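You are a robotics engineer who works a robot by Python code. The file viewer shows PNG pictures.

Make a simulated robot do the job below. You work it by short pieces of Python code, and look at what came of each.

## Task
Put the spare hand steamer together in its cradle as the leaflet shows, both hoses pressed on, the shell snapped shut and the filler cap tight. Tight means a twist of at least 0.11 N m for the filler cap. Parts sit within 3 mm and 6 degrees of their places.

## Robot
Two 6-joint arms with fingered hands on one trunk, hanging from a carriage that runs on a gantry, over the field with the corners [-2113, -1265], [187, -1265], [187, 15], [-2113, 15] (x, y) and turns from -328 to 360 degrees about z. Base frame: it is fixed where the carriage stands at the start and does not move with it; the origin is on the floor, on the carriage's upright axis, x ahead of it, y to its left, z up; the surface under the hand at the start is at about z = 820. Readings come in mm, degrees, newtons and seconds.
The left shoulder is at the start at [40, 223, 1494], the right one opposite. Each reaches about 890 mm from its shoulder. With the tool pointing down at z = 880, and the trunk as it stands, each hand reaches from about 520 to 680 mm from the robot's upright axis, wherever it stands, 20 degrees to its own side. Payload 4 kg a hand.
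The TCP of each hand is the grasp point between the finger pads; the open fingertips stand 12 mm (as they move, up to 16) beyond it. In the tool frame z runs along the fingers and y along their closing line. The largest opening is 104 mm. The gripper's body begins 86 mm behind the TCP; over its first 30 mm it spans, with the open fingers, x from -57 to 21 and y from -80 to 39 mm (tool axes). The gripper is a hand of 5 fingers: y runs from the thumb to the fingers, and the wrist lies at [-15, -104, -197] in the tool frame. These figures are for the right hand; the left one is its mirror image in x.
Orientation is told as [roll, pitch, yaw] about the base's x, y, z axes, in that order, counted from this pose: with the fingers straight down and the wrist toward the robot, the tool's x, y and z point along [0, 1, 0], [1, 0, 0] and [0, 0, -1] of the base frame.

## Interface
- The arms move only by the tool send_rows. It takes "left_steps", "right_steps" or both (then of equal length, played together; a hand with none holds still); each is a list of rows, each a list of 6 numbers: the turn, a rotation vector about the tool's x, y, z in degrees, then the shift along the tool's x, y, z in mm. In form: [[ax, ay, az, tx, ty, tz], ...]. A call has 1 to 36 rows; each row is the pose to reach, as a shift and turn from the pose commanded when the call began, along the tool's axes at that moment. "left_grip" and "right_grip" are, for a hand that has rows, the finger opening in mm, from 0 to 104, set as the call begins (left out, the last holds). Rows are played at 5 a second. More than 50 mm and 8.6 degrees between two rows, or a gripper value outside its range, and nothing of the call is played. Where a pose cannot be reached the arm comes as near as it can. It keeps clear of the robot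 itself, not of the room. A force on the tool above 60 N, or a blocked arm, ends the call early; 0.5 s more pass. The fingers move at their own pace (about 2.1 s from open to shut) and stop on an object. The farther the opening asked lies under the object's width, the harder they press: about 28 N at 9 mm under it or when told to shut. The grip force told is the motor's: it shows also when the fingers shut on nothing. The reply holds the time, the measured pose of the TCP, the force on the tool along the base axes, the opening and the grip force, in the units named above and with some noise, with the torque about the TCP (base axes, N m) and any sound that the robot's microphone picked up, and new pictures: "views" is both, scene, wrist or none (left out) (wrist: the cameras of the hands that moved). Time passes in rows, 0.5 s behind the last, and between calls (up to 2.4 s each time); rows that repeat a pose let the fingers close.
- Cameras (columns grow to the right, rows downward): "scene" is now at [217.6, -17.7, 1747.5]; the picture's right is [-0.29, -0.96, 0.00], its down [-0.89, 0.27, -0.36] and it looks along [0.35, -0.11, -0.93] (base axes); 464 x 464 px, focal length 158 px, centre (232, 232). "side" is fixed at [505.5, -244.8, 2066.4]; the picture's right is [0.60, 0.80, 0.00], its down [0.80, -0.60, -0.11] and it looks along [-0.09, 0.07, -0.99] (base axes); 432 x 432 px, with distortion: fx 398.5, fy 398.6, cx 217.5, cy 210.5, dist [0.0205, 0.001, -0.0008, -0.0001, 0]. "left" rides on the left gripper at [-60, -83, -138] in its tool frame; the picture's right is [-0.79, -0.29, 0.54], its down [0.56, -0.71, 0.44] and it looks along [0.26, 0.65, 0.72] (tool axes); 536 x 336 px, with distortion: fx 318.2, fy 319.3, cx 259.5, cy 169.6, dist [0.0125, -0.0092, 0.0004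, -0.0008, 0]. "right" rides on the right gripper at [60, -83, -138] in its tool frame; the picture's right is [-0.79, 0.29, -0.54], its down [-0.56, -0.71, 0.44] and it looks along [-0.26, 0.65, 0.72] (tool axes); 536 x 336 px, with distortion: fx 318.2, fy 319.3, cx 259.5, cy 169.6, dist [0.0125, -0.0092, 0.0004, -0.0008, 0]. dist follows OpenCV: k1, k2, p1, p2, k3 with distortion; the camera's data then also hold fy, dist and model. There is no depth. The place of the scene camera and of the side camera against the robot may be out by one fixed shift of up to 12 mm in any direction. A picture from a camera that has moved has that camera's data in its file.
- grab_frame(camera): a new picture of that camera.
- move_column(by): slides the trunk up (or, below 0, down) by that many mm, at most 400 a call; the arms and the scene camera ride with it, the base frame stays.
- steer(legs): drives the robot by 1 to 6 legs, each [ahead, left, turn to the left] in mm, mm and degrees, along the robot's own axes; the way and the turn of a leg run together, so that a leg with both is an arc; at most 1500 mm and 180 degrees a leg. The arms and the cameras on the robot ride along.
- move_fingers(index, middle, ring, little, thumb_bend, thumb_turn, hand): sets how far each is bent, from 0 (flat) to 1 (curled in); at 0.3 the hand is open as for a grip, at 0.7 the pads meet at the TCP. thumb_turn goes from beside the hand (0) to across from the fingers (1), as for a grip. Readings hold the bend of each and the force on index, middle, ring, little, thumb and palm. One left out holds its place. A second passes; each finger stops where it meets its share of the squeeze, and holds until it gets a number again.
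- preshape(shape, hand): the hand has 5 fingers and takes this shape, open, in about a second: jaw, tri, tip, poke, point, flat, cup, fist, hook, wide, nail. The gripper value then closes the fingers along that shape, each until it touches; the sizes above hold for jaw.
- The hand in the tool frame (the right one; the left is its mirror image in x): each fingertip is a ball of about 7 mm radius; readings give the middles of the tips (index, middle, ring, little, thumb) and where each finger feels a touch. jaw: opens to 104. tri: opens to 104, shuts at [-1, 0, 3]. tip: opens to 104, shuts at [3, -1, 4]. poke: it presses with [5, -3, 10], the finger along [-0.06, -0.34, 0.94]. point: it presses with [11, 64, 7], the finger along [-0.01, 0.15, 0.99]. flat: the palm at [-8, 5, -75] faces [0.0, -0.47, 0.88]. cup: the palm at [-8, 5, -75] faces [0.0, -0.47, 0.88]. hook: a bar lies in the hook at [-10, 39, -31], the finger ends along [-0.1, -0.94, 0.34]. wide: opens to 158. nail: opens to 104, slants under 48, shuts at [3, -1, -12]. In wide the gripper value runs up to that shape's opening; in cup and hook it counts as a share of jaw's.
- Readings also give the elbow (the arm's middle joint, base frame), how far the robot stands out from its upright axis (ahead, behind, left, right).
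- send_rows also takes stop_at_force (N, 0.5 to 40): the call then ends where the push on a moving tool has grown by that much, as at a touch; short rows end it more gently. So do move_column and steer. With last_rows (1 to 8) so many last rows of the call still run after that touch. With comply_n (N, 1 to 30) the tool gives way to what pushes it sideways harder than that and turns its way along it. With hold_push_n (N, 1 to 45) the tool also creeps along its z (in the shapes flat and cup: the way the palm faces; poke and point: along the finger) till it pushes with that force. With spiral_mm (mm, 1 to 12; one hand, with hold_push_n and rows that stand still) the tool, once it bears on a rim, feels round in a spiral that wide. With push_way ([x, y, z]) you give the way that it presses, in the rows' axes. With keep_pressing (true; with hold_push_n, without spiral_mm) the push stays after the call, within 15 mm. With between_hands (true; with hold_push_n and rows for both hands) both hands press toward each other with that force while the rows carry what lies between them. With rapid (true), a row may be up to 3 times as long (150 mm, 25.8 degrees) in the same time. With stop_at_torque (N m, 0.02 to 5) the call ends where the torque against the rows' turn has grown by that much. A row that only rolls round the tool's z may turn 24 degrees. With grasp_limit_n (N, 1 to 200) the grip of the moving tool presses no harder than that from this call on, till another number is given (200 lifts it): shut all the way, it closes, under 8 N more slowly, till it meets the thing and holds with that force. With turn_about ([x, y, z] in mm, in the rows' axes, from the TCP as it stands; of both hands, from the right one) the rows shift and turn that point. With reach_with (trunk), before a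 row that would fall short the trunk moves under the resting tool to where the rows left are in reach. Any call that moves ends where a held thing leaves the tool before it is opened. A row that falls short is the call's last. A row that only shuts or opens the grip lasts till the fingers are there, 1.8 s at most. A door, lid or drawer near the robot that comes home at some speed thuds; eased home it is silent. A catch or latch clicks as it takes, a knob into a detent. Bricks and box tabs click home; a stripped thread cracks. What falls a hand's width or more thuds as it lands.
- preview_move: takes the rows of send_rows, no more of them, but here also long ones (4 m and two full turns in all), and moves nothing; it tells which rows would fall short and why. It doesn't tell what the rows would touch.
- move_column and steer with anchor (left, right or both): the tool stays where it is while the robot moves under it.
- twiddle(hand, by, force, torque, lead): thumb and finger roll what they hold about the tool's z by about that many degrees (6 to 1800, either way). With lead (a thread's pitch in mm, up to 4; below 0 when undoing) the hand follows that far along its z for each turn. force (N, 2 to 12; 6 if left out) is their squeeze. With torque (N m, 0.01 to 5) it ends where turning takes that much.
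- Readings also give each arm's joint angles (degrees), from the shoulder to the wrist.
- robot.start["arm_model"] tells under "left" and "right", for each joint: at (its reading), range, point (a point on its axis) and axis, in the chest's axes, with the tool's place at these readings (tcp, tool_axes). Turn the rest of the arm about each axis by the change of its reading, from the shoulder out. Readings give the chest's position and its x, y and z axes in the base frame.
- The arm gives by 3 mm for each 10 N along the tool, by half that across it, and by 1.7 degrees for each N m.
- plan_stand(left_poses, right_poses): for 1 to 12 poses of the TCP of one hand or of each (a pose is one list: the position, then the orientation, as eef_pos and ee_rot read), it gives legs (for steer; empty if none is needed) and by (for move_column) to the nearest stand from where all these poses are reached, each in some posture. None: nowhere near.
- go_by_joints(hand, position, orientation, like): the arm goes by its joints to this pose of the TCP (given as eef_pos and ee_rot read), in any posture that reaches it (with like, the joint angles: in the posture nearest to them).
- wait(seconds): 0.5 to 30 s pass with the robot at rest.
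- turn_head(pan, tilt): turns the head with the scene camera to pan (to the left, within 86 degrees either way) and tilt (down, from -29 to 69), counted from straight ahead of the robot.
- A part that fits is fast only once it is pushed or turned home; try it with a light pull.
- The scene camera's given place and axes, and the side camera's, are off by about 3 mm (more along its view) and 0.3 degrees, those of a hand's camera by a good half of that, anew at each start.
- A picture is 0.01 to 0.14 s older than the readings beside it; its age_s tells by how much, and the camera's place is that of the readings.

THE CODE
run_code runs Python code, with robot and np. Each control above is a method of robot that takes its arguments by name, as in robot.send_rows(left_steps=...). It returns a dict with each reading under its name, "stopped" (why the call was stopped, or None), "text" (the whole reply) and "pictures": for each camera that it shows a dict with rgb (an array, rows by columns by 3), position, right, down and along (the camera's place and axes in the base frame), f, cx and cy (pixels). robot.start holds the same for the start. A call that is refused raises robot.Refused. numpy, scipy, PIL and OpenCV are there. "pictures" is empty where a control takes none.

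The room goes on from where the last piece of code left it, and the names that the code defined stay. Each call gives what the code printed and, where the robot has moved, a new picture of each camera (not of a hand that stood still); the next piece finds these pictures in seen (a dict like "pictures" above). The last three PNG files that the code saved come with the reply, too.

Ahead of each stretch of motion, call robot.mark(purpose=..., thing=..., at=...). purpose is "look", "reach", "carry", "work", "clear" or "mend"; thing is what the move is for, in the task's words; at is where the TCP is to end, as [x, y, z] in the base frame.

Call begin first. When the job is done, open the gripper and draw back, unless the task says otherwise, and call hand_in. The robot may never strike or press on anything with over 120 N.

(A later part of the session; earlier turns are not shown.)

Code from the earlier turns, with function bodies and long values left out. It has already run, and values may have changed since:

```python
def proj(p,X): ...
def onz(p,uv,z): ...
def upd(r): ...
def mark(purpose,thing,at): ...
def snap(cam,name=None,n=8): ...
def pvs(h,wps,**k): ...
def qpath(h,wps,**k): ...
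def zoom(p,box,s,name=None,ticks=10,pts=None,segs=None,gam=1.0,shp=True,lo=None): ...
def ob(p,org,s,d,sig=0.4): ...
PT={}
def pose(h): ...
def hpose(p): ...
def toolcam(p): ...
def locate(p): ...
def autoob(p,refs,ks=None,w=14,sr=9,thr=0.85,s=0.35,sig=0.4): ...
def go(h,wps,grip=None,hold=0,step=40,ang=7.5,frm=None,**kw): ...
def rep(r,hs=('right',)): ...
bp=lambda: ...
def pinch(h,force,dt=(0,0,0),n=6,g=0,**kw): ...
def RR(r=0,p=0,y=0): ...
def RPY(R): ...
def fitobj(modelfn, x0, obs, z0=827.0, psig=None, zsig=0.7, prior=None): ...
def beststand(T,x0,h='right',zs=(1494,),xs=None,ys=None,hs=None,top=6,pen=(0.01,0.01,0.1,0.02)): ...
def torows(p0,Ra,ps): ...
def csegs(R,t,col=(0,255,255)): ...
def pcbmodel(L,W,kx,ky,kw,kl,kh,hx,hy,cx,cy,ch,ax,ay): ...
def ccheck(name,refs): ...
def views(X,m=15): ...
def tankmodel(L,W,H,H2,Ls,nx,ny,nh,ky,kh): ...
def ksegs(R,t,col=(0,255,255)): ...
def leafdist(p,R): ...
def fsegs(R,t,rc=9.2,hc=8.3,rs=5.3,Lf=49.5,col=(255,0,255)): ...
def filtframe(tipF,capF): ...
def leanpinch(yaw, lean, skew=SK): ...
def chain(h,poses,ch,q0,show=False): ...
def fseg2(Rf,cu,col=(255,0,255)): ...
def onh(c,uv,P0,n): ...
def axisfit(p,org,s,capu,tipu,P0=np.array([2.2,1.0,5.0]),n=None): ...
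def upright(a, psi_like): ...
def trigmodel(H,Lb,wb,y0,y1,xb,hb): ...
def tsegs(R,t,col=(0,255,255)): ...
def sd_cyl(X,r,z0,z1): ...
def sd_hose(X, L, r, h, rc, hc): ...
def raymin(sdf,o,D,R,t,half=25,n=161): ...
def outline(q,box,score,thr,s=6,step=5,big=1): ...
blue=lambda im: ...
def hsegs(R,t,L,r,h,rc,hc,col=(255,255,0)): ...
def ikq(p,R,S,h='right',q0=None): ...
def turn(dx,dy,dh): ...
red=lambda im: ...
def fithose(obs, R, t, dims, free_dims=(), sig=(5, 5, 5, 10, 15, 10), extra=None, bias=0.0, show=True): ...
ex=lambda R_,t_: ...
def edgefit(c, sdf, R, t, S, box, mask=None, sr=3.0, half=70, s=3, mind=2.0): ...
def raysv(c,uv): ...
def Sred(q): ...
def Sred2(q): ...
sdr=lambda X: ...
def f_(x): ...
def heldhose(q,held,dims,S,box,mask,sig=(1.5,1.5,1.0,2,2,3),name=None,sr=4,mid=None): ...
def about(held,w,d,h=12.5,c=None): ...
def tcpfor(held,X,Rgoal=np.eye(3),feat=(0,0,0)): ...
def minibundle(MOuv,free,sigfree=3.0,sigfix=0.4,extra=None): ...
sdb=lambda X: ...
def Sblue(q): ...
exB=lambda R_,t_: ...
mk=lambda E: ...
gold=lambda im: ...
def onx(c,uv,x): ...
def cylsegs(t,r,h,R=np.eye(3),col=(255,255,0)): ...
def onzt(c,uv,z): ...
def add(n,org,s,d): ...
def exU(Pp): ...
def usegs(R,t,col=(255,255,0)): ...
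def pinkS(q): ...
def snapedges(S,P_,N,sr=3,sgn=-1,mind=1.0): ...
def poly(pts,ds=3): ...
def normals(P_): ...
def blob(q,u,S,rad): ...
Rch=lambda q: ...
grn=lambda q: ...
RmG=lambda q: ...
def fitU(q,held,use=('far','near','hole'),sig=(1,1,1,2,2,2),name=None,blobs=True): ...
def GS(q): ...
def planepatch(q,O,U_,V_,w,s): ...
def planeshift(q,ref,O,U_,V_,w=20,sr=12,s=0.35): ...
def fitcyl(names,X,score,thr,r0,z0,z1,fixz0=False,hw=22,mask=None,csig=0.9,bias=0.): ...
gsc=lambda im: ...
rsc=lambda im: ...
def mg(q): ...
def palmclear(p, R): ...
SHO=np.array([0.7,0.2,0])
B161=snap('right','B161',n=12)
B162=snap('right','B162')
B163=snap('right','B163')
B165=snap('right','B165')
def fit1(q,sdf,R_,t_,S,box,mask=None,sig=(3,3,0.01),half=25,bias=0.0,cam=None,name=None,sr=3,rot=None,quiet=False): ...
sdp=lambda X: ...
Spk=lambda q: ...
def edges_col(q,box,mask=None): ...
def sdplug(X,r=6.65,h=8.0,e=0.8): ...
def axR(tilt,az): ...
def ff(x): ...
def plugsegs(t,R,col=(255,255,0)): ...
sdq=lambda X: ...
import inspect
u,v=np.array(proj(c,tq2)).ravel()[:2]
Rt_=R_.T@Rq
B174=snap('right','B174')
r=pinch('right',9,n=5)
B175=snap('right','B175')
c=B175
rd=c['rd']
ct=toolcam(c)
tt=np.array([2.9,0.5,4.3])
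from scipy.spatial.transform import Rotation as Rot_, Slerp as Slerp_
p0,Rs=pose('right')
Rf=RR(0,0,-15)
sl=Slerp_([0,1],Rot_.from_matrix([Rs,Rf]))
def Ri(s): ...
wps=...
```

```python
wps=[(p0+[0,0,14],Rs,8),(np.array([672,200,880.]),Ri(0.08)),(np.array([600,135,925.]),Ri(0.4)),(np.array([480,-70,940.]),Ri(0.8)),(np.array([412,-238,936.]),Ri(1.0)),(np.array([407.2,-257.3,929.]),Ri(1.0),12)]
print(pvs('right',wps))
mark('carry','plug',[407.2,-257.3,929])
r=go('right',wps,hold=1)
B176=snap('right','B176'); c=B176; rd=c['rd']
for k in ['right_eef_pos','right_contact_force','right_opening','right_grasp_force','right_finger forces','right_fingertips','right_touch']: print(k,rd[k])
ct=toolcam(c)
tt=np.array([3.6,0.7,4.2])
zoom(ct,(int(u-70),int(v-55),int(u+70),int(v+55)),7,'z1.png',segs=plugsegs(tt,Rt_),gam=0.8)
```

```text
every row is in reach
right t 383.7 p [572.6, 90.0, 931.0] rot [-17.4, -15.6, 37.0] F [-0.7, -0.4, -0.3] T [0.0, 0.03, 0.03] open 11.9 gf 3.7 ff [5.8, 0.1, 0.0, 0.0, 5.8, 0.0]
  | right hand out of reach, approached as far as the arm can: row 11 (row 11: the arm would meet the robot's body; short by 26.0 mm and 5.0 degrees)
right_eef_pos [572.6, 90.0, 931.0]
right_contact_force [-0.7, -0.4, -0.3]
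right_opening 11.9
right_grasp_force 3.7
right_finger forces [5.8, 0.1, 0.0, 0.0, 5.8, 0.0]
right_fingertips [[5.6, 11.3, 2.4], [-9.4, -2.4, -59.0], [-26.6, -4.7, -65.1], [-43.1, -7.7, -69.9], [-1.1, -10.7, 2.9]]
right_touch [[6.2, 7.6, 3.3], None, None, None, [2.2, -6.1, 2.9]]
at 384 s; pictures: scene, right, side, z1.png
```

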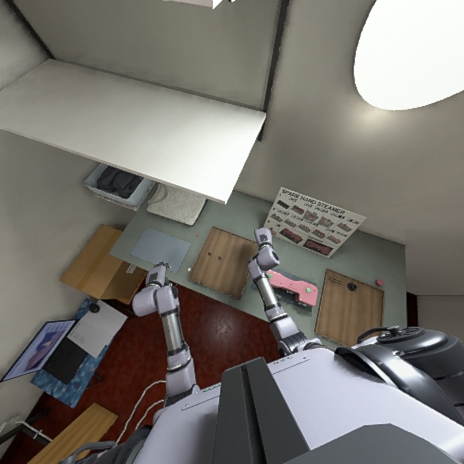

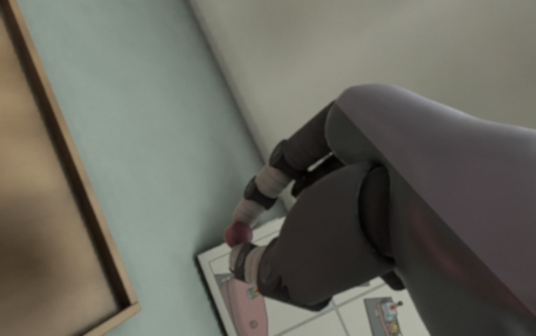

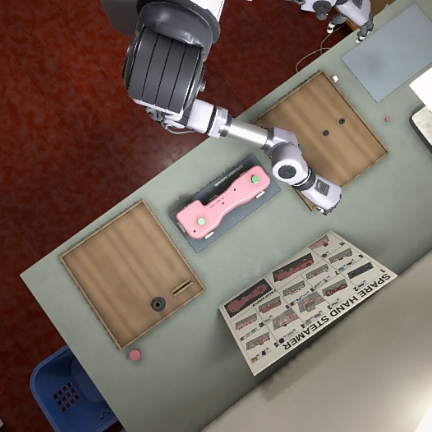

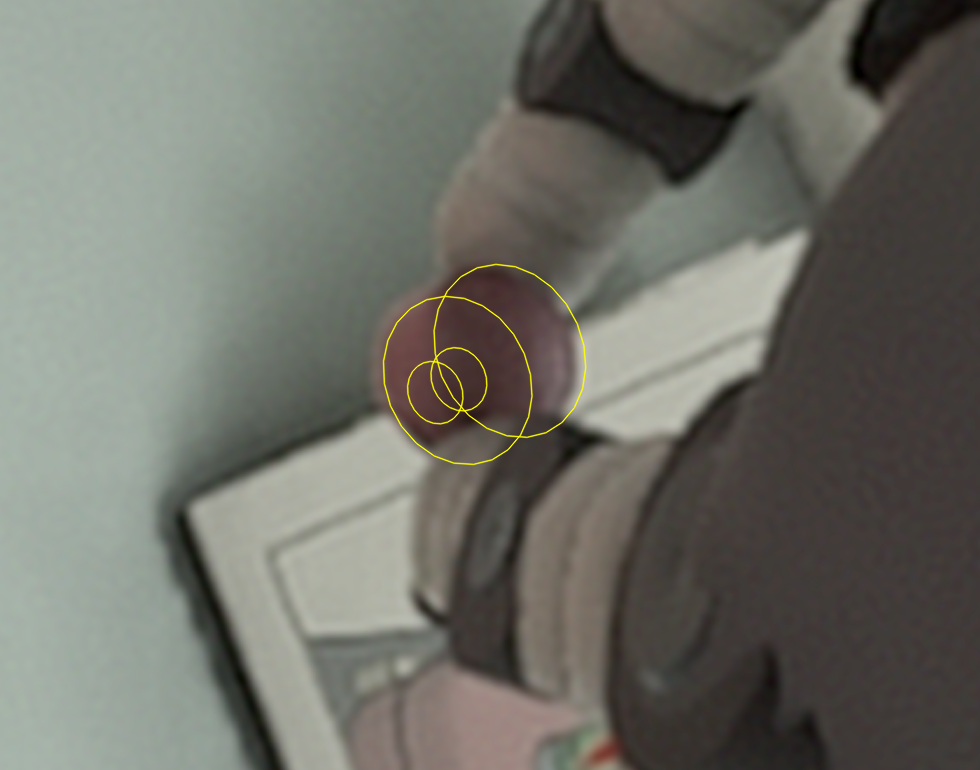

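```python
print(rd['right_joint angles'],rd['right_elbow'],rd['robot x, y, heading'])
p1,R1=pose('right')
def tryw(wps):
    print(pvs('right',wps))
    try:
        out=qpath('right',wps)
        print(out)
    except Exception as e: print('qerr',e)
wps=[(np.array([520,20,938.]),RR(-8,-8,15)),(np.array([470,-90,940.]),RR(0,0,0)),(np.array([412,-238,936.]),Rf),(np.array([407.2,-257.3,929.]),Rf,12)]
tryw(wps)
```

```text
[-13.1, -11.4, 0.0, 88.9, -46.8, -26.5, 22.4] [157.3, -116.2, 1158.5] [68.5, 11.3, 38.2]
right hand would fall short: row 1, 2, 3, 4, 5, 6, 7 (row 1: the arm would meet the robot's body; short by 22.0 mm and 6.0 degrees; another posture of the arm reaches the last pose; with reach_with the robot looks for a place from
   [559.  73. 933.] [-16. -12.  92. -46. -30.  26.] 0.0
   [546.  55. 935.] [-18. -12.  96. -46. -34.  29.] 0.0
   [533.  38. 936.] [-20. -13.  99. -45. -38.  32.] 0.0
   [520.  20. 938.] [-22. -13. 102. -44. -42.  35.] 0.0
   [508.  -8. 938.] [-25. -11. 106. -40. -45.  37.] 0.0
   [495. -35. 939.] [-29.  -8. 109. -36. -47.  41.] 0.0
   [482. -62. 940.] [-33.  -5. 112. -33. -49.  45.] 0.0
   [470. -90. 940.] [-36.  -1. 115. -29. -51.  50.] 0.0
   [ 456. -127.  939.] [-42.   3. 116. -30. -50.  59.] 0.0
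   [ 441. -164.  938.] [-48.   7. 116. -32. -49.  69.] 0.0
   [ 426. -201.  937.] [-53.  12. 116. -34. -47.  81.] 0.0
   [ 412. -238.  936.] [-59.  17. 114. -37. -46.  92.] 0.0
   [ 410. -248.  932.] [-60.  18. 113. -37. -45.  95.] 0.0
   [ 407. -257.  929.] [-61.  20. 112. -38. -44.  98.] 0.0
None
at 384 s; pictures: scene, side
```

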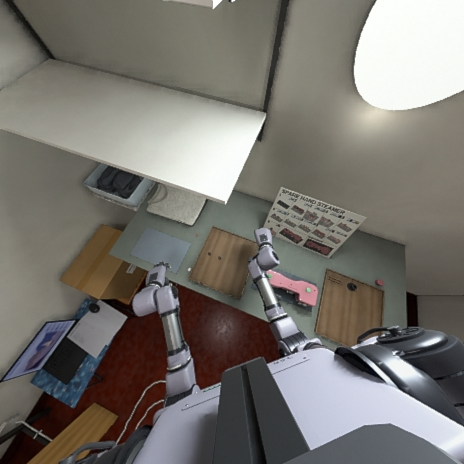

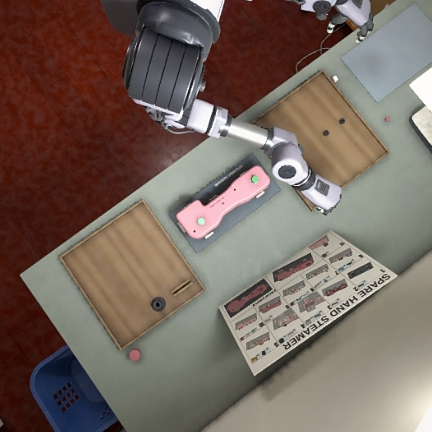

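```python
wps=[(np.array([552,20,938.]),RR(-11,-9,30)),(np.array([490,-120,940.]),RR(-2,-2,8)),(np.array([415,-238,936.]),Rf),(np.array([407.2,-257.3,929.]),Rf,12)]
tryw(wps)
for w in wps: print(palmclear(w[0],w[1]))
```

```text
every row is in reach
   [562.  55. 935.] [-17.  -9.  96. -36. -33.  17.] 0.0
   [552.  20. 938.] [-20.  -6. 103. -28. -39.  16.] 0.0
   [536. -15. 938.] [-24.  -3. 106. -27. -41.  23.] 0.0
   [521. -50. 939.] [-29.  -0. 110. -27. -43.  31.] 0.0
   [506. -85. 940.] [-34.   4. 112. -25. -45.  40.] 0.0
   [ 490. -120.  940.] [-39.   9. 114. -24. -46.  49.] 0.0
   [ 471. -150.  939.] [-44.  11. 115. -28. -46.  60.] 0.0
   [ 452. -179.  938.] [-49.  13. 115. -31. -46.  71.] 0.0
   [ 434. -208.  937.] [-54.  15. 115. -34. -46.  82.] 0.0
   [ 415. -238.  936.] [-58.  17. 114. -36. -46.  92.] 0.0
   [ 411. -248.  932.] [-60.  18. 113. -37. -45.  95.] 0.0
   [ 407. -257.  929.] [-61.  20. 112. -38. -44.  98.] 0.0
None
141.5
231.1
359.0
375.5
at 384 s; pictures: scene, side
```

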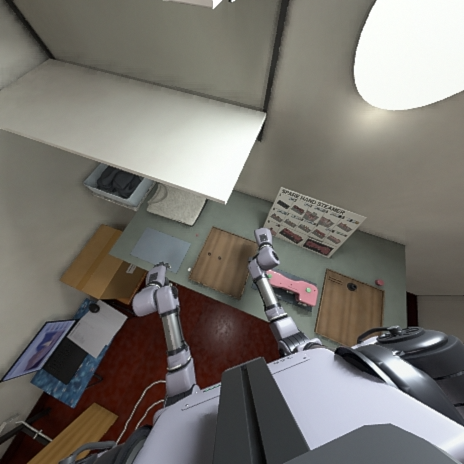

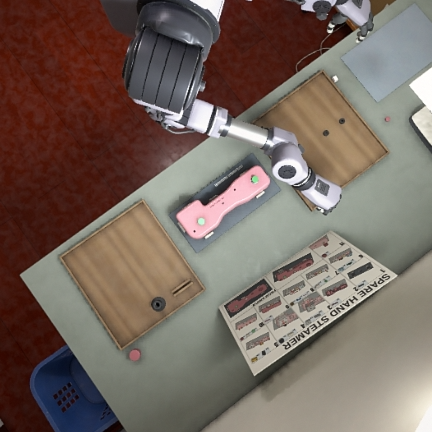

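```python
from PIL import Image
ims=[]
for nm,cc_ in [('a',B175),('b',B176)]:
    ct=toolcam(cc_)
    zoom(ct,(215,208,265,258),14,f'z{nm}.png',gam=0.7)
    ims.append(Image.open(f'z{nm}.png').convert('RGB'))
W=Image.new('RGB',(1400,700)); W.paste(ims[0],(0,0)); W.paste(ims[1],(700,0)); W.save('z1.png')
import os
os.remove('za.png'); os.remove('zb.png')
```

```text
at 384 s; pictures: z1.png
```

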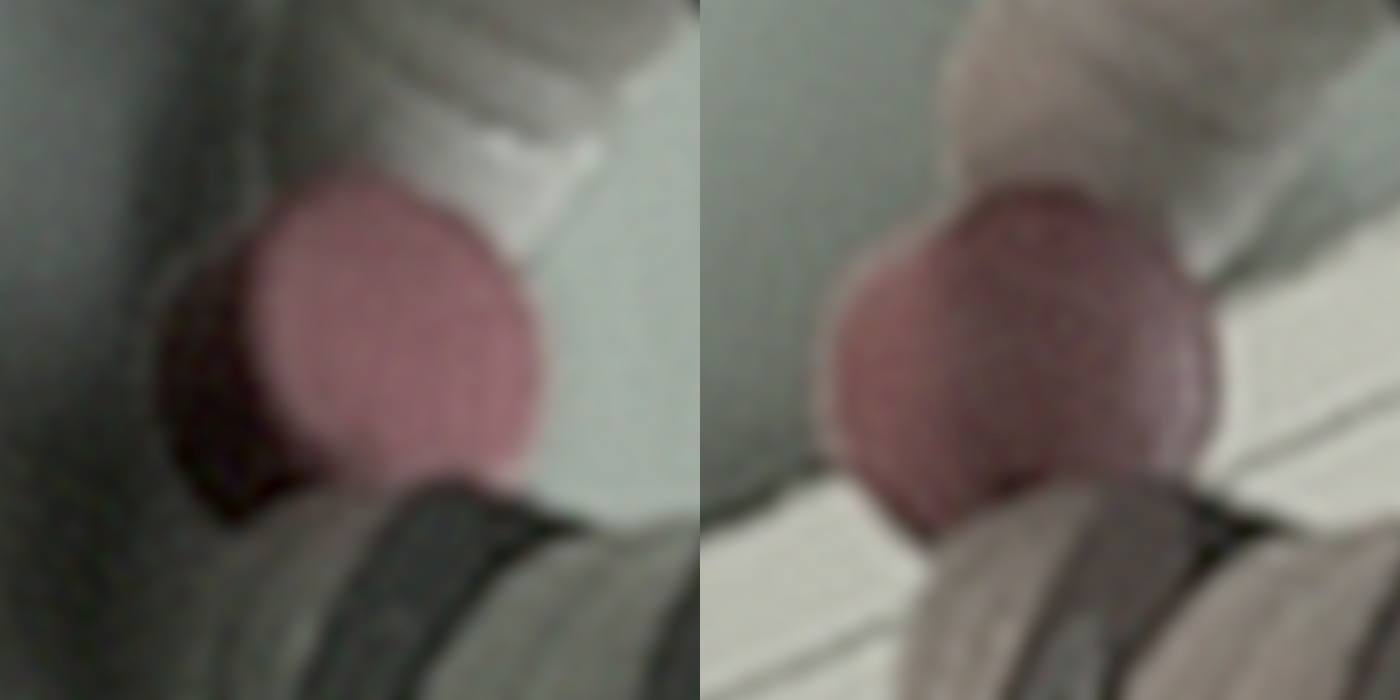

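```python
B177=snap('right','B177'); c=B177; rd=c['rd']
for k in ['time_s','right_opening','right_grasp_force','right_finger forces','right_fingertips','right_touch']: print(k,rd[k], B176['rd'][k])
ims=[]
for nm,cc_ in [('a',B176),('b',B177)]:
    ct=toolcam(cc_)
    zoom(ct,(215,208,265,258),14,f'z{nm}.png',gam=0.7)
    ims.append(Image.open(f'z{nm}.png').convert('RGB'))
W=Image.new('RGB',(1400,700)); W.paste(ims[0],(0,0)); W.paste(ims[1],(700,0)); W.save('z1.png')
os.remove('za.png'); os.remove('zb.png')
r=robot.grab_frame(camera='right'); print(r['text'][:1500])
```

```text
time_s 383.7 383.7
right_opening 11.9 11.9
right_grasp_force 3.7 3.7
right_finger forces [5.8, 0.1, 0.0, 0.0, 5.8, 0.0] [5.8, 0.1, 0.0, 0.0, 5.8, 0.0]
right_fingertips [[5.6, 11.3, 2.4], [-9.4, -2.4, -59.0], [-26.6, -4.7, -65.1], [-43.1, -7.7, -69.9], [-1.1, -10.7, 2.9]] [[5.6, 11.3, 2.4], [-9.4, -2.4, -59.0], [-26.6, -4.7, -65.1], [-43.1, -7.7, -69.9], [-1.1, -10.7, 2.9]]
right_touch [[6.2, 7.6, 3.3], None, None, None, [2.2, -6.1, 2.9]] [[6.2, 7.6, 3.3], None, None, None, [2.2, -6.1, 2.9]]
taken
at 384 s; pictures: z1.png
```

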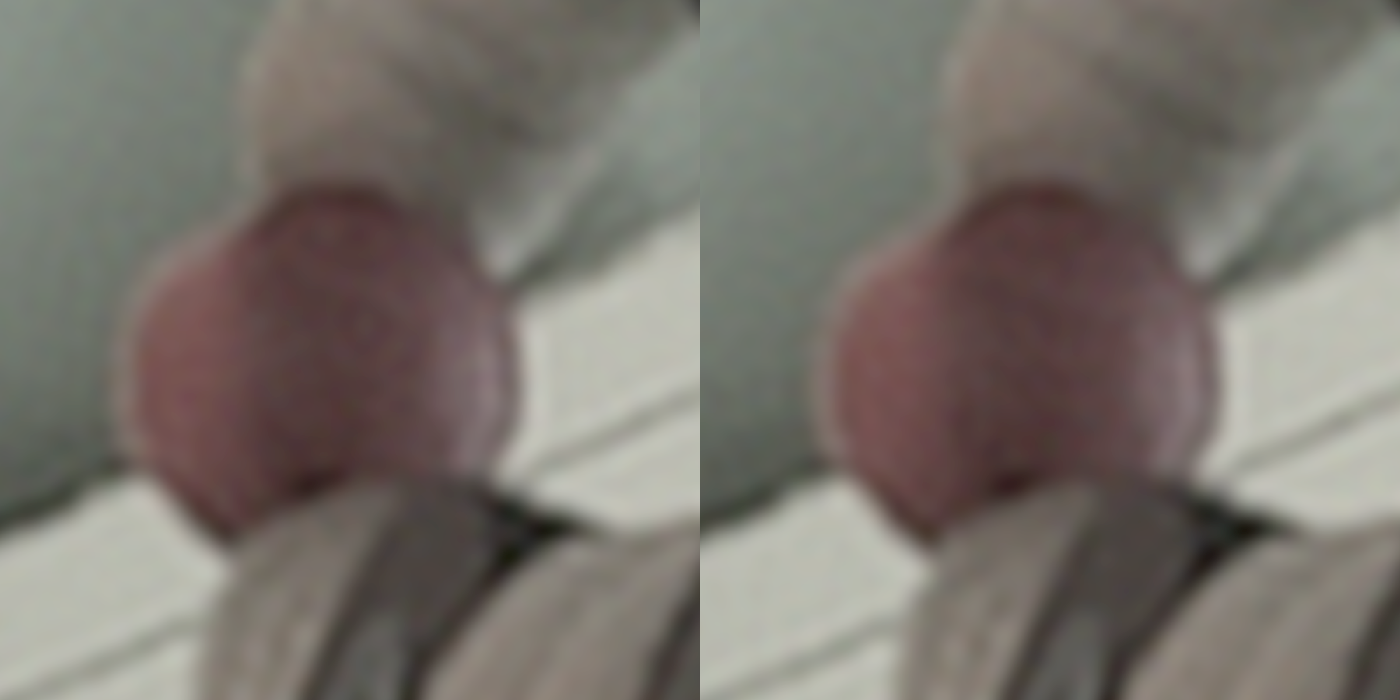

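```python
mark('carry','plug',[407.2,-257.3,929])
r=go('right',wps,hold=1)
B178=snap('right','B178'); c=B178; rd=c['rd']
for k in ['right_touch']: print(k,rd[k])
ims=[]
for nm,cc_ in [('a',B176),('b',B178)]:
    ct=toolcam(cc_)
    zoom(ct,(215,208,265,258),14,f'z{nm}.png',gam=0.7)
    ims.append(Image.open(f'z{nm}.png').convert('RGB'))
W=Image.new('RGB',(1400,700)); W.paste(ims[0],(0,0)); W.paste(ims[1],(700,0)); W.save('z1.png')
os.remove('za.png'); os.remove('zb.png')
zoom(c,(150,170,290,300),7,'z2.png',segs=usegs(np.eye(3),SHO))
```

```text
right t 386.8 p [408.6, -258.6, 927.2] rot [-0.5, -0.1, -14.9] F [-1.1, 0.0, 0.3] T [0.0, -0.04, -0.01] open 13.6 gf 3.7 ff [2.9, 0.1, 0.0, 0.1, 2.7, 0.1]
right_touch [[6.9, 5.6, 3.1], None, None, None, [1.6, -5.5, 2.6]]
at 387 s; pictures: scene, right, side, z1.png, z2.png
```

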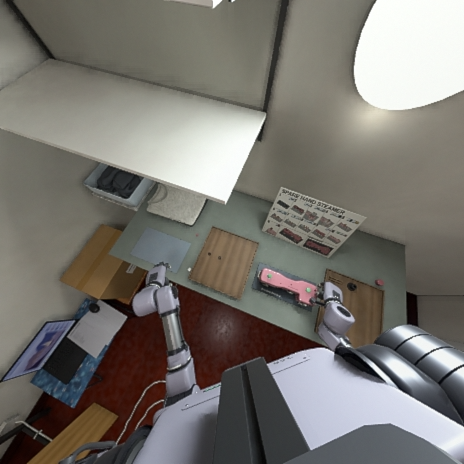

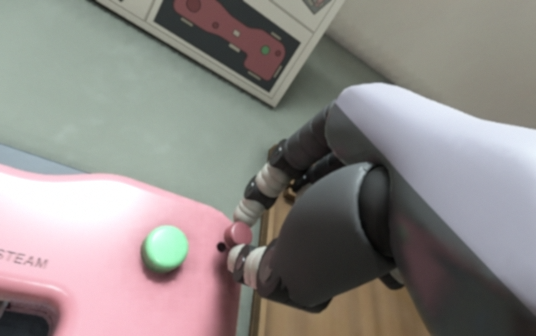

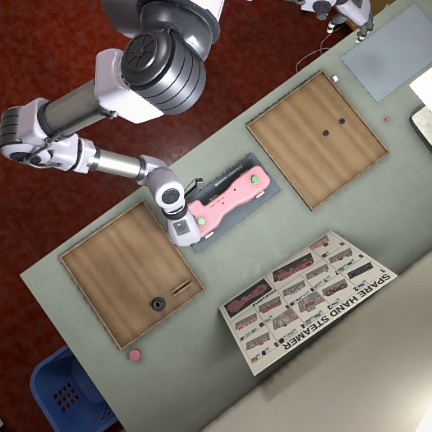

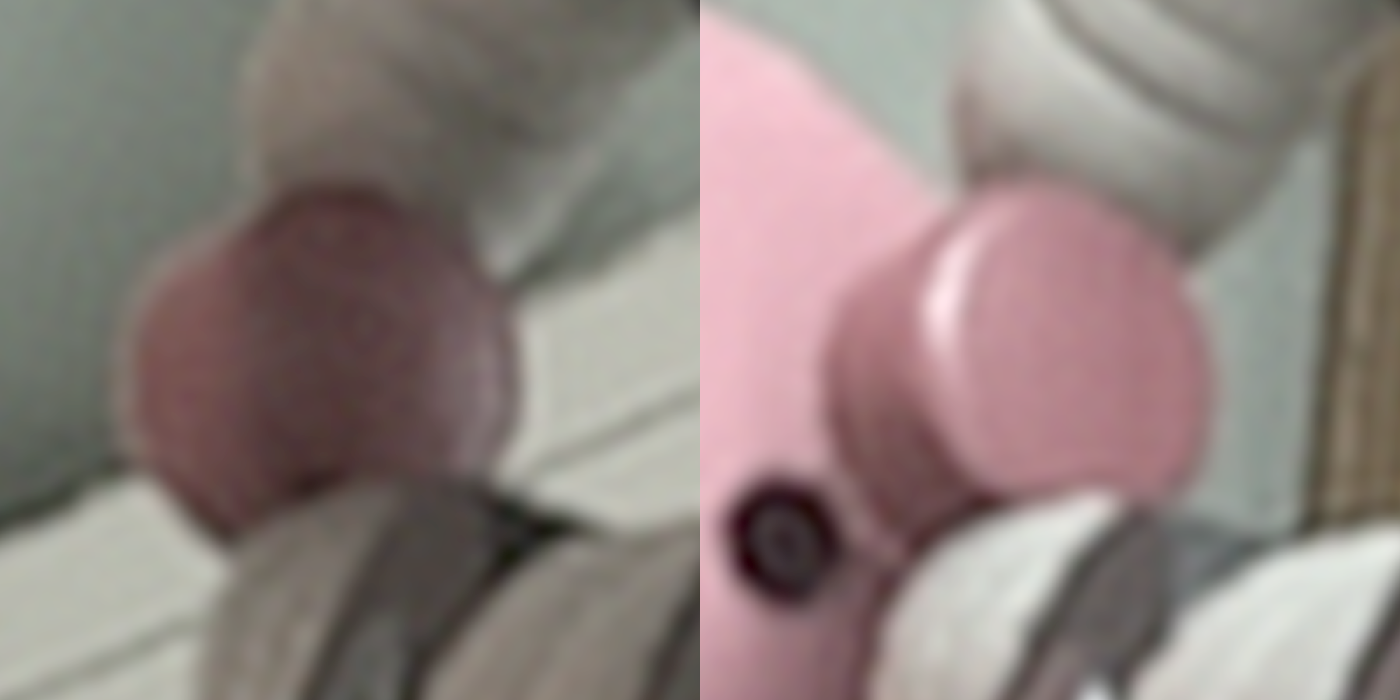

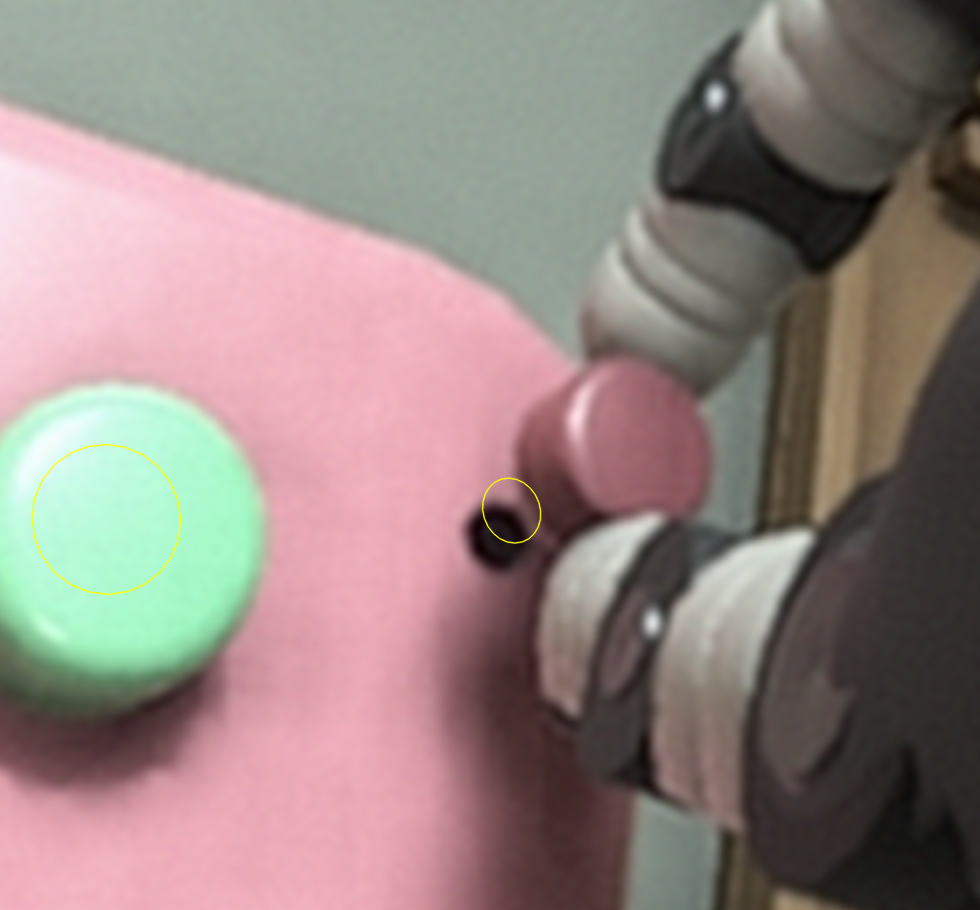

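```python
from scipy.spatial import ConvexHull
from scipy.optimize import least_squares
from scipy.ndimage import map_coordinates, gaussian_filter
def cylpts(r,h,e,n=72):
    a=np.linspace(0,2*np.pi,n,endpoint=False); out=[]
    for s in (-1,1):
        for b in np.linspace(0,np.pi/2,5):
            rr=r-e+e*np.cos(b); zz=s*(h/2-e+e*np.sin(b))
            out.append(np.c_[rr*np.cos(a),rr*np.sin(a),np.full(n,zz)])
    return np.vstack(out)
def hullof(ct,X,t,R):
    uv=np.array([proj(ct,x) for x in (X@R.T+t)]) if np.ndim(proj(ct,X[:2]))==1 else np.array(proj(ct,X@R.T+t))
    H=ConvexHull(uv); return uv[H.vertices],H.equations
def edgepts(c,hull,okf,w=2.5,step=1.0):
    img=c['rgb'].astype(float); pts=[]
    cen=hull.mean(0); n=len(hull)
    L=np.r_[0,np.cumsum(np.linalg.norm(np.roll(hull,-1,0)-hull,axis=1))]; Hc=np.vstack([hull,hull[:1]])
    f=lambda s:np.array([np.interp(s%L[-1],L,Hc[:,0]),np.interp(s%L[-1],L,Hc[:,1])])
    for s in np.arange(0,L[-1],step):
        p=f(s); tg=f(s+1)-f(s-1); nn=np.array([tg[1],-tg[0]]); nn/=np.linalg.norm(nn)
        if nn@(p-cen)<0: nn=-nn
        if not okf(p): continue
        ds=np.arange(-w,w+.01,0.1); q=p+ds[:,None]*nn
        pr=np.stack([map_coordinates(img[...,k],[q[:,1],q[:,0]],order=3,mode='nearest') for k in range(3)],1)
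        g=np.linalg.norm(np.gradient(pr,axis=0),axis=1); i=g.argmax()
        if 0<i<len(ds)-1: pts.append(q[i])
    return np.array(pts)
def silfit(c,X,t0,R0_,okf,sig=(1,1,1),sr=8,w=2.5,it=3,ct=None):
    ct=ct or toolcam(c); x=np.zeros(5)
    def pr(x): return t0+x[:3], Rot_.from_rotvec(np.radians([x[3],x[4],0])).as_matrix()@R0_
    for k in range(it):
        hull,_=hullof(ct,X,*pr(x)); E=edgepts(c,hull,okf,w=w if k==0 else 1.6)
        def res(x):
            _,eq=hullof(ct,X,*pr(x)); d=(E@eq[:,:2].T+eq[:,2]).max(1)
            return np.r_[d/0.4,x[:3]/np.array(sig),x[3:]/sr]
        x=least_squares(res,x,loss='soft_l1',diff_step=None,x_scale=[1,1,1,5,5]).x
    t,R=pr(x); print('t',t.round(2),'rot',x[3:].round(1),'rms',np.std(res(x)[:len(E)]*0.4).round(2),len(E))
    return t,R,E
XPL=cylpts(6.65,8,0.9)
c=B178; ct=toolcam(c)
okf=lambda p: not (p[1]>241.5 and p[0]>230)
tA,RA,E=silfit(c,XPL,np.array([4.0,0.4,4.0]),Rt_,okf,sig=(1,0.6,0.8))
hull,_=hullof(ct,XPL,tA,RA)
segs=plugsegs(tA,RA)
zoom(ct,(210,208,265,263),16,'z1.png',segs=segs,gam=0.8)
from PIL import ImageDraw
im=Image.open('z1.png').convert('RGB'); d=ImageDraw.Draw(im)
for e in E: x,y=(e-[210,208]+0.5)*16; d.ellipse([x-2,y-2,x+2,y+2],fill=(0,255,255))
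im.save('z1.png'); print(RA[:,2])
```

```text
t [ 4.59 -0.41  3.4 ] rot [0.9 2.8] rms 0.31 57
[-0.05  0.02 -1.  ]
at 387 s; pictures: z1.png
```

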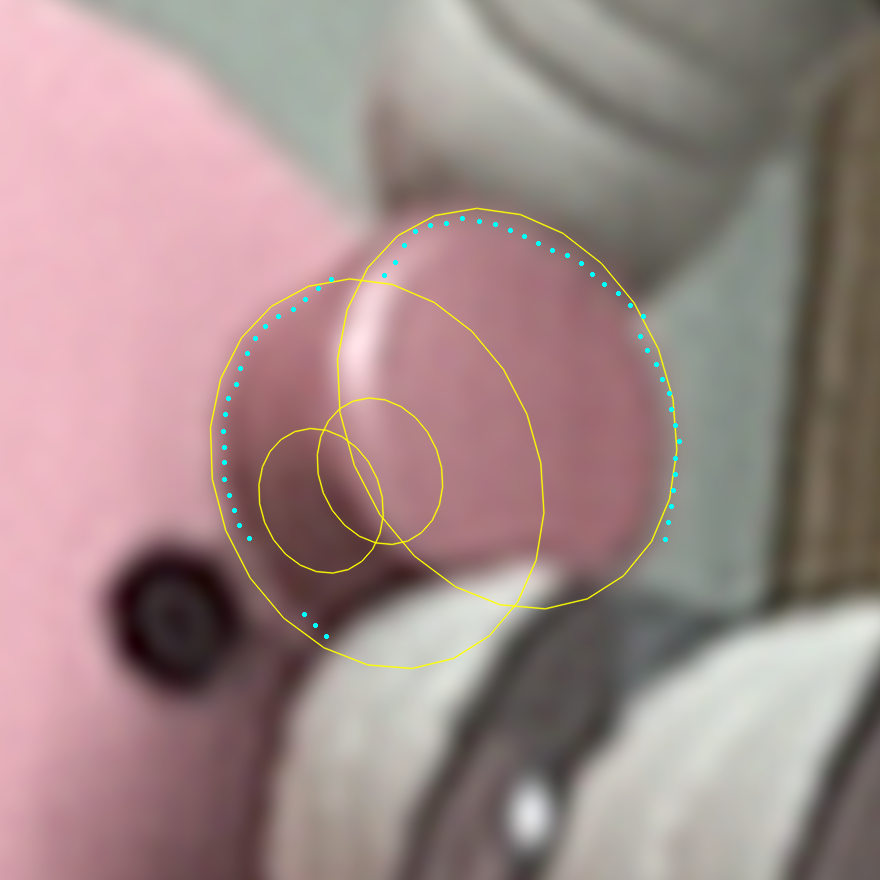

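```python
print({k:np.round(v,2) for k,v in PT.items() if k.startswith('z_')})
c=B178
for k in ['z_un2','z_un3','z_lens','z_uh1']: print(k,proj(c,PT[k]))
zoom(c,(0,210,260,336),4,'z1.png',segs=usegs(np.eye(3),SHO))
XBT=cylpts(11,9,1.5)
ct=toolcam(c)
pp,Rr=pose('right')
tb=Rr.T@(np.array([398.3,-220.9,908.0])-pp)
tB,RB,E=silfit(c,XBT,tb+[0.5,-1.5,1],Rr.T,lambda p:p[1]<258 or p[0]>180,sig=(3,3,1.5),sr=0.3,w=3.5)
print(tb)
zoom(ct,(130,215,200,285),12,'z2.png',segs=cylsegs(tB,11,-4.5,4.5) if False else None)
im=Image.open('z2.png').convert('RGB'); d=ImageDraw.Draw(im)
for e in E: x,y=(e-[130,215]+0.5)*12; d.ellipse([x-2,y-2,x+2,y+2],fill=(0,0,255))
hull,_=hullof(ct,XBT,tB,RB); d.line([tuple((e-[130,215]+0.5)*12) for e in np.vstack([hull,hull[:1]])],fill=(255,0,0))
im.save('z2.png')
```

```text
{'z_uhB': array([392.9 , -21.49, 903.55]), 'z_uh2': array([381.26, -85.4 , 903.53]), 'z_ush': array([ 393.73, -137.52,  906.73]), 'z_lens': array([ 398.32, -220.92,  905.82]), 'z_uh1': array([ 408.75, -254.  ,  903.51]), 'z_un1': array([ 366.73, -133.58,  872.22]), 'z_un2': array([ 366.75, -133.67,  883.84]), 'z_un3': array([ 366.36, -167.15,  883.85]), 'z_un4': array([ 366.39, -167.18,  872.66]), 'z_up1': array([ 335.11, -205.61,  872.64]), 'z_up2': array([ 335.16, -205.74,  889.57]), 'z_up3': array([ 335.23, -255.49,  889.57]), 'z_up4': array([ 335.22, -255.63,  872.87])}
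z_un2 [-86.9  277.44]
z_un3 [ 11.13 295.71]
z_lens [165.32 243.98]
z_uh1 [223.05 242.84]
t [ 32.59 -18.8   20.79] rot [-0.1  0. ] rms 0.56 87
[ 34.26 -19.04  19.14]
at 387 s; pictures: z1.png, z2.png
```

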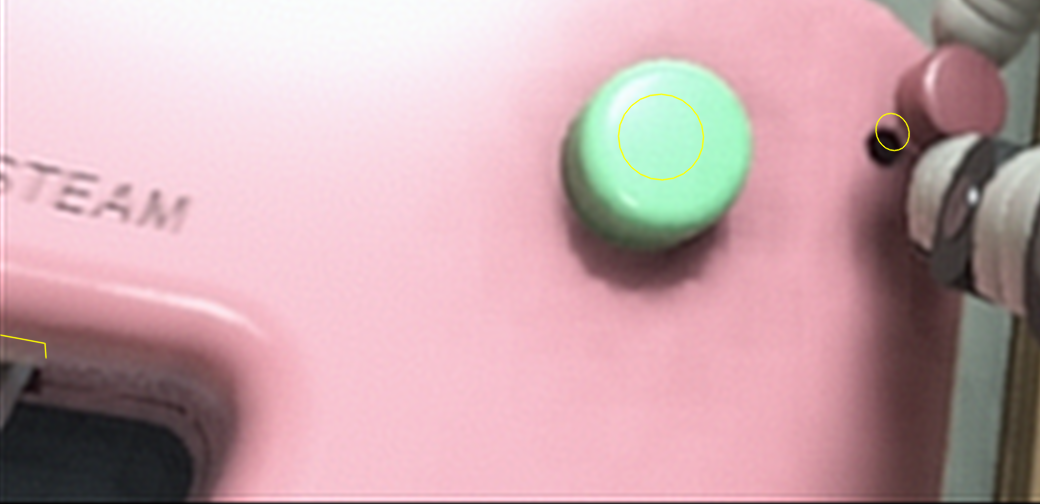

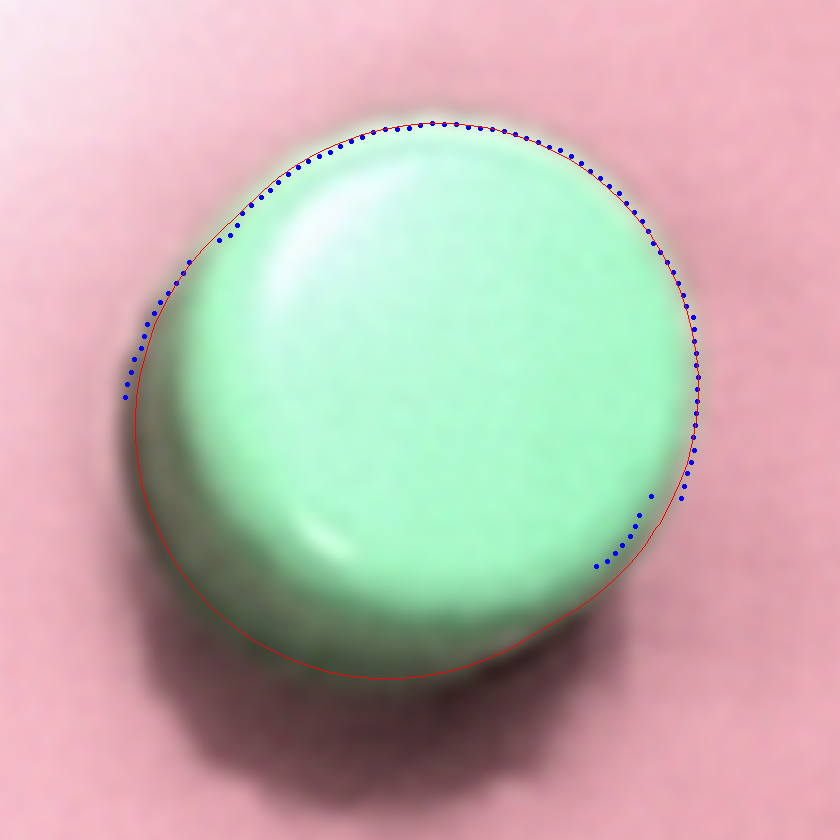

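```python
c=B178
try:
    print(autoob(c,[B161,B162,B163],ks=['z_un3'],thr=0.6,w=9))
except Exception as e: print('e',e)
zoom(c,(0,285,50,335),14,'z1.png',segs=usegs(np.eye(3),SHO),gam=0.6)
zoom(c,(208,234,234,260),28,'z2.png')
# hole in tool frame for several hand heights
ct=toolcam(c)
for hz in (927.2,928.2,929.2):
    print(hz, onzt(c,(220.5,246.1),hz-903.55))
for q in (B161,B162,B163,B165): print(q['name'],proj(q,PT['z_un3']))
```

```text
matched []
[]
927.2 [ 755.94 -653.72   23.65]
928.2 [ 755.54 -653.26   24.65]
929.2 [ 755.14 -652.81   25.65]
B161 [107.92 296.84]
B162 [109.52 291.95]
B163 [114.66 290.89]
B165 [104.01 295.22]
at 387 s; pictures: z1.png, z2.png
```

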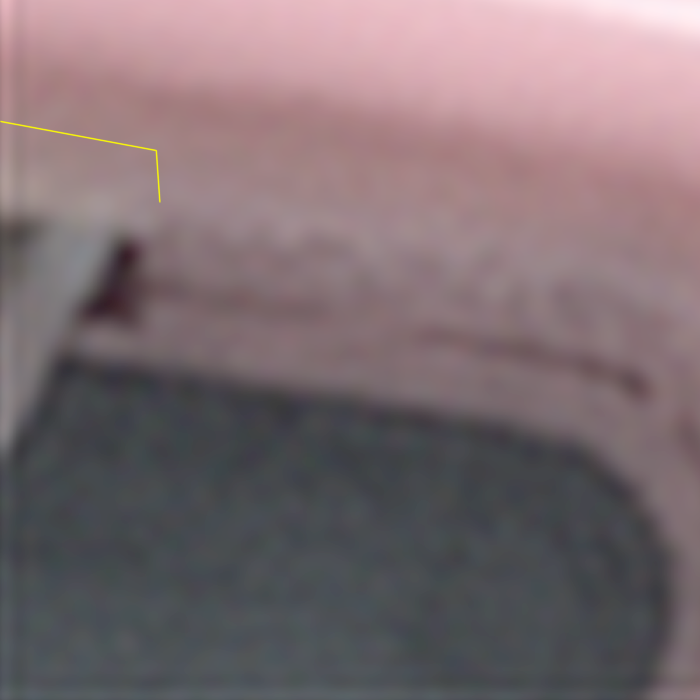

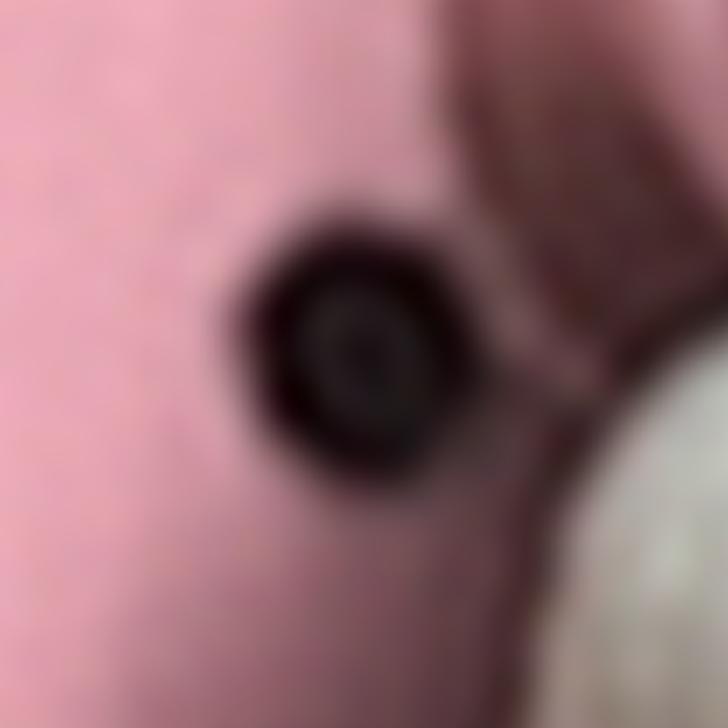

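```python
ob(c,(208,234),28,{'z_uh1':(362,355)},sig=0.3)
ob(c,(0,285),14,{'z_un3':(145,235)},sig=1.0)
print(locate(c))
print(hpose(c))
ct=toolcam(c)
for dz in (23.6,24.6,25.6,26.6):
    print(dz, onz(ct,(220.43,246.18),dz))
Rn=pose('right')[1]
print('stem tip',tA-RA[:,2]*7.8)
```

```text
located [-0.83 -1.75 -0.52  0.02 -0.03  0.09] rms 0.57
None
(array([ 408.37, -257.21,  928.26]), array([[ 0.26,  0.97,  0.  ],
       [ 0.97, -0.26, -0.  ],
       [-0.  ,  0.  , -1.  ]]))
23.6 [ 4.38 -0.86 23.6 ]
24.6 [ 4.04 -0.37 24.6 ]
25.6 [ 3.71  0.12 25.6 ]
26.6 [ 3.37  0.61 26.6 ]
stem tip [ 4.98 -0.54 11.19]
at 387 s; pictures: none, as the robot has not moved
```

```python
# button reference in this located picture
def buttonuv(c,t0):
    okb=lambda p: True
    ct=toolcam(c); img=c['rgb'].astype(float)
    g=img[...,1]-img[...,0]
    hull,_=hullof(ct,XBT,t0,pose('right')[1].T)
    m=np.zeros(g.shape,np.uint8); import cv2
    cv2.fillConvexPoly(m,np.round(hull).astype(np.int32),1); m=cv2.dilate(m,np.ones((13,13),np.uint8))
    w=np.clip((g+15)/40,0,1)*m
    yy,xx=np.mgrid[:g.shape[0],:g.shape[1]]
    return np.array([(w*xx).sum(),(w*yy).sum()])/w.sum(), w.sum()
uvb,ar=buttonuv(B178,tB); print(uvb,ar)
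pA,RAh=hpose(B178)
# ray of centroid cut with z=910 (located frame)
Xb=onz(toolcam(B178),uvb,pA[2]-910.0); Xb_base=pA+RAh@Xb; print(Xb_base)
mark('carry','plug',[408.4,-258,918.5])
r=upd(robot.send_rows(right_steps=[[0,0,0,-0.3,-0.1,5],[0,0,0,-0.6,-0.2,9.5],[0,0,0,-0.6,-0.2,9.5]],stop_at_force=3)); rep(r) if False else print(r['stopped'],r['right_eef_pos'],r['right_contact_force'])
B179=snap('right','B179'); c=B179
uv2,ar2=buttonuv(c,tB-[ -0.6,-0.2,9.5]); print(uv2,ar2,np.sqrt(ar2/ar))
ct=toolcam(c)
for hz in (917.8,918.8,919.8):
    X=onz(ct,uv2,hz-910.0); pn=Xb_base-RAh@X; print(hz,pn,'hole in tool',RAh.T@(PT['z_uh1']-pn))
okf=lambda p: not (p[1]>241.5 and p[0]>230)
t2,R2,E=silfit(c,XPL,np.array([4.0,0.4,4.0]),Rt_,okf,sig=(1,0.6,0.8))
zoom(ct,(130,190,280,290),7,'z1.png',segs=plugsegs(t2,R2))
```

```text
[165.15 247.85] 1611.8500000000001
[ 397.67 -220.55  909.82]
None [408.7, -260.6, 918.4] [-0.3, 0.6, -0.2]
[166.42 243.96] 1770.225 1.0479774146421403
917.8 [ 409.95 -259.86  917.81] hole in tool [ 5.41 -2.7  14.27]
918.8 [ 409.6  -259.59  918.81] hole in tool [ 5.24 -2.3  15.27]
919.8 [ 409.25 -259.32  919.81] hole in tool [ 5.08 -1.9  16.27]
t [ 5.52 -2.15  0.86] rot [-0.3  0.4] rms 0.42 55
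at 388 s; pictures: scene, right, side, z1.png
```

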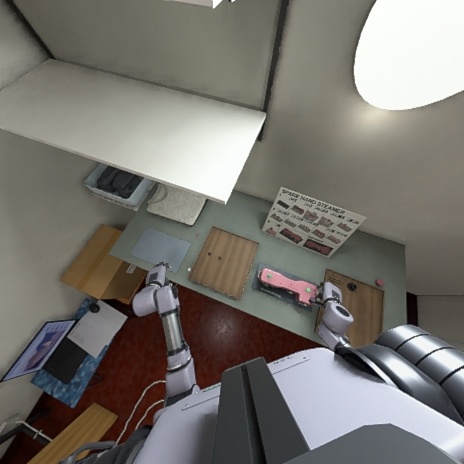

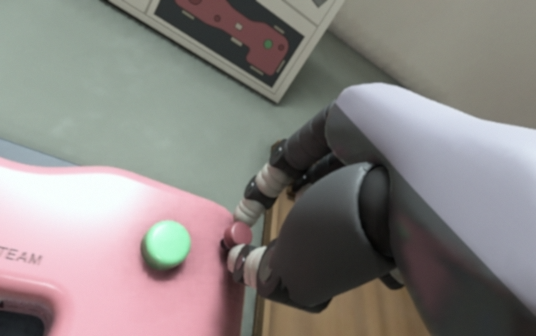

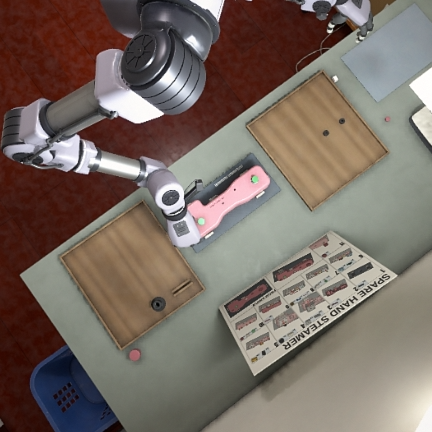

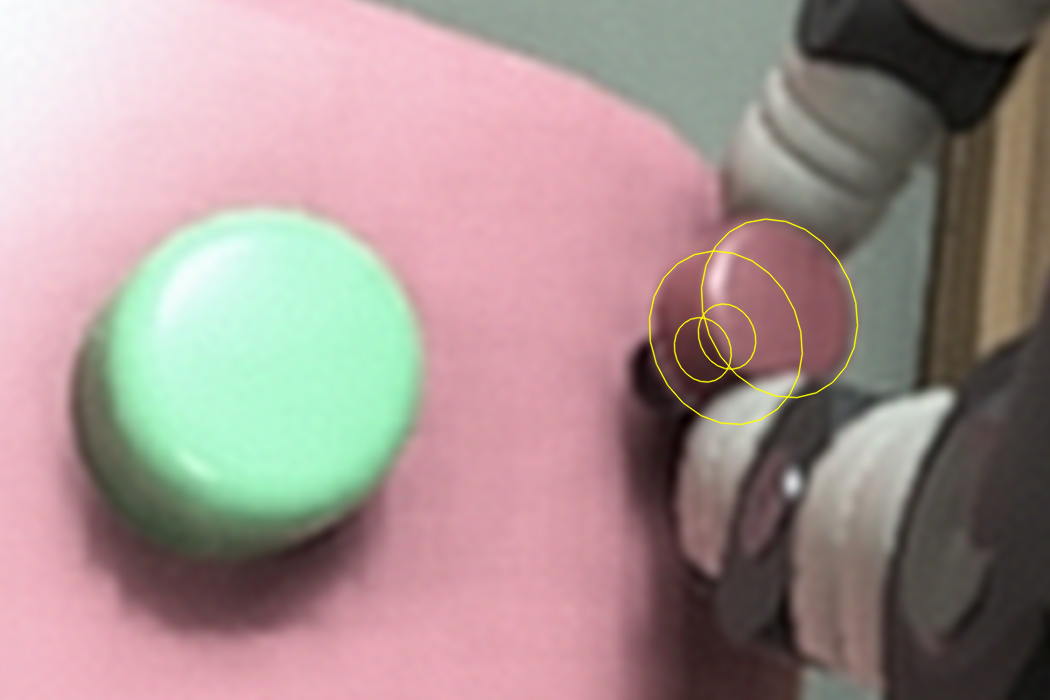

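```python
print(proj(ct,np.array([5.24,-2.3,15.27])))
r=upd(robot.send_rows(right_steps=[[0,0,0,0.7,-2.2,0.8],[0,0,0,0.7,-2.2,0.8]])); print(r['stopped'],r['right_eef_pos'],r['right_contact_force'])
B180=snap('right','B180'); c=B180
uv2,ar2=buttonuv(c,tB-[0,0,10]); print(uv2,ar2,np.sqrt(ar2/ar))
ct=toolcam(c)
for hz in (917.0,918.0,919.0):
    X=onz(ct,uv2,hz-910.0); pn=Xb_base-RAh@X; print(hz,pn,'hole in tool',RAh.T@(PT['z_uh1']-pn))
zoom(ct,(130,190,280,290),7,'z1.png')
```

```text
[225.05 243.75]
None [407.6, -259.7, 917.3] [0.2, 0.0, -0.5]
[169.24 240.24] 1758.7250000000001 1.044567854506227
917.0 [ 408.15 -259.2   917.01] hole in tool [ 5.23 -0.79 13.47]
918.0 [ 407.79 -258.93  918.01] hole in tool [ 5.06 -0.38 14.47]
919.0 [ 407.42 -258.66  919.  ] hole in tool [ 4.9   0.04 15.47]
at 388 s; pictures: scene, side, z1.png
```

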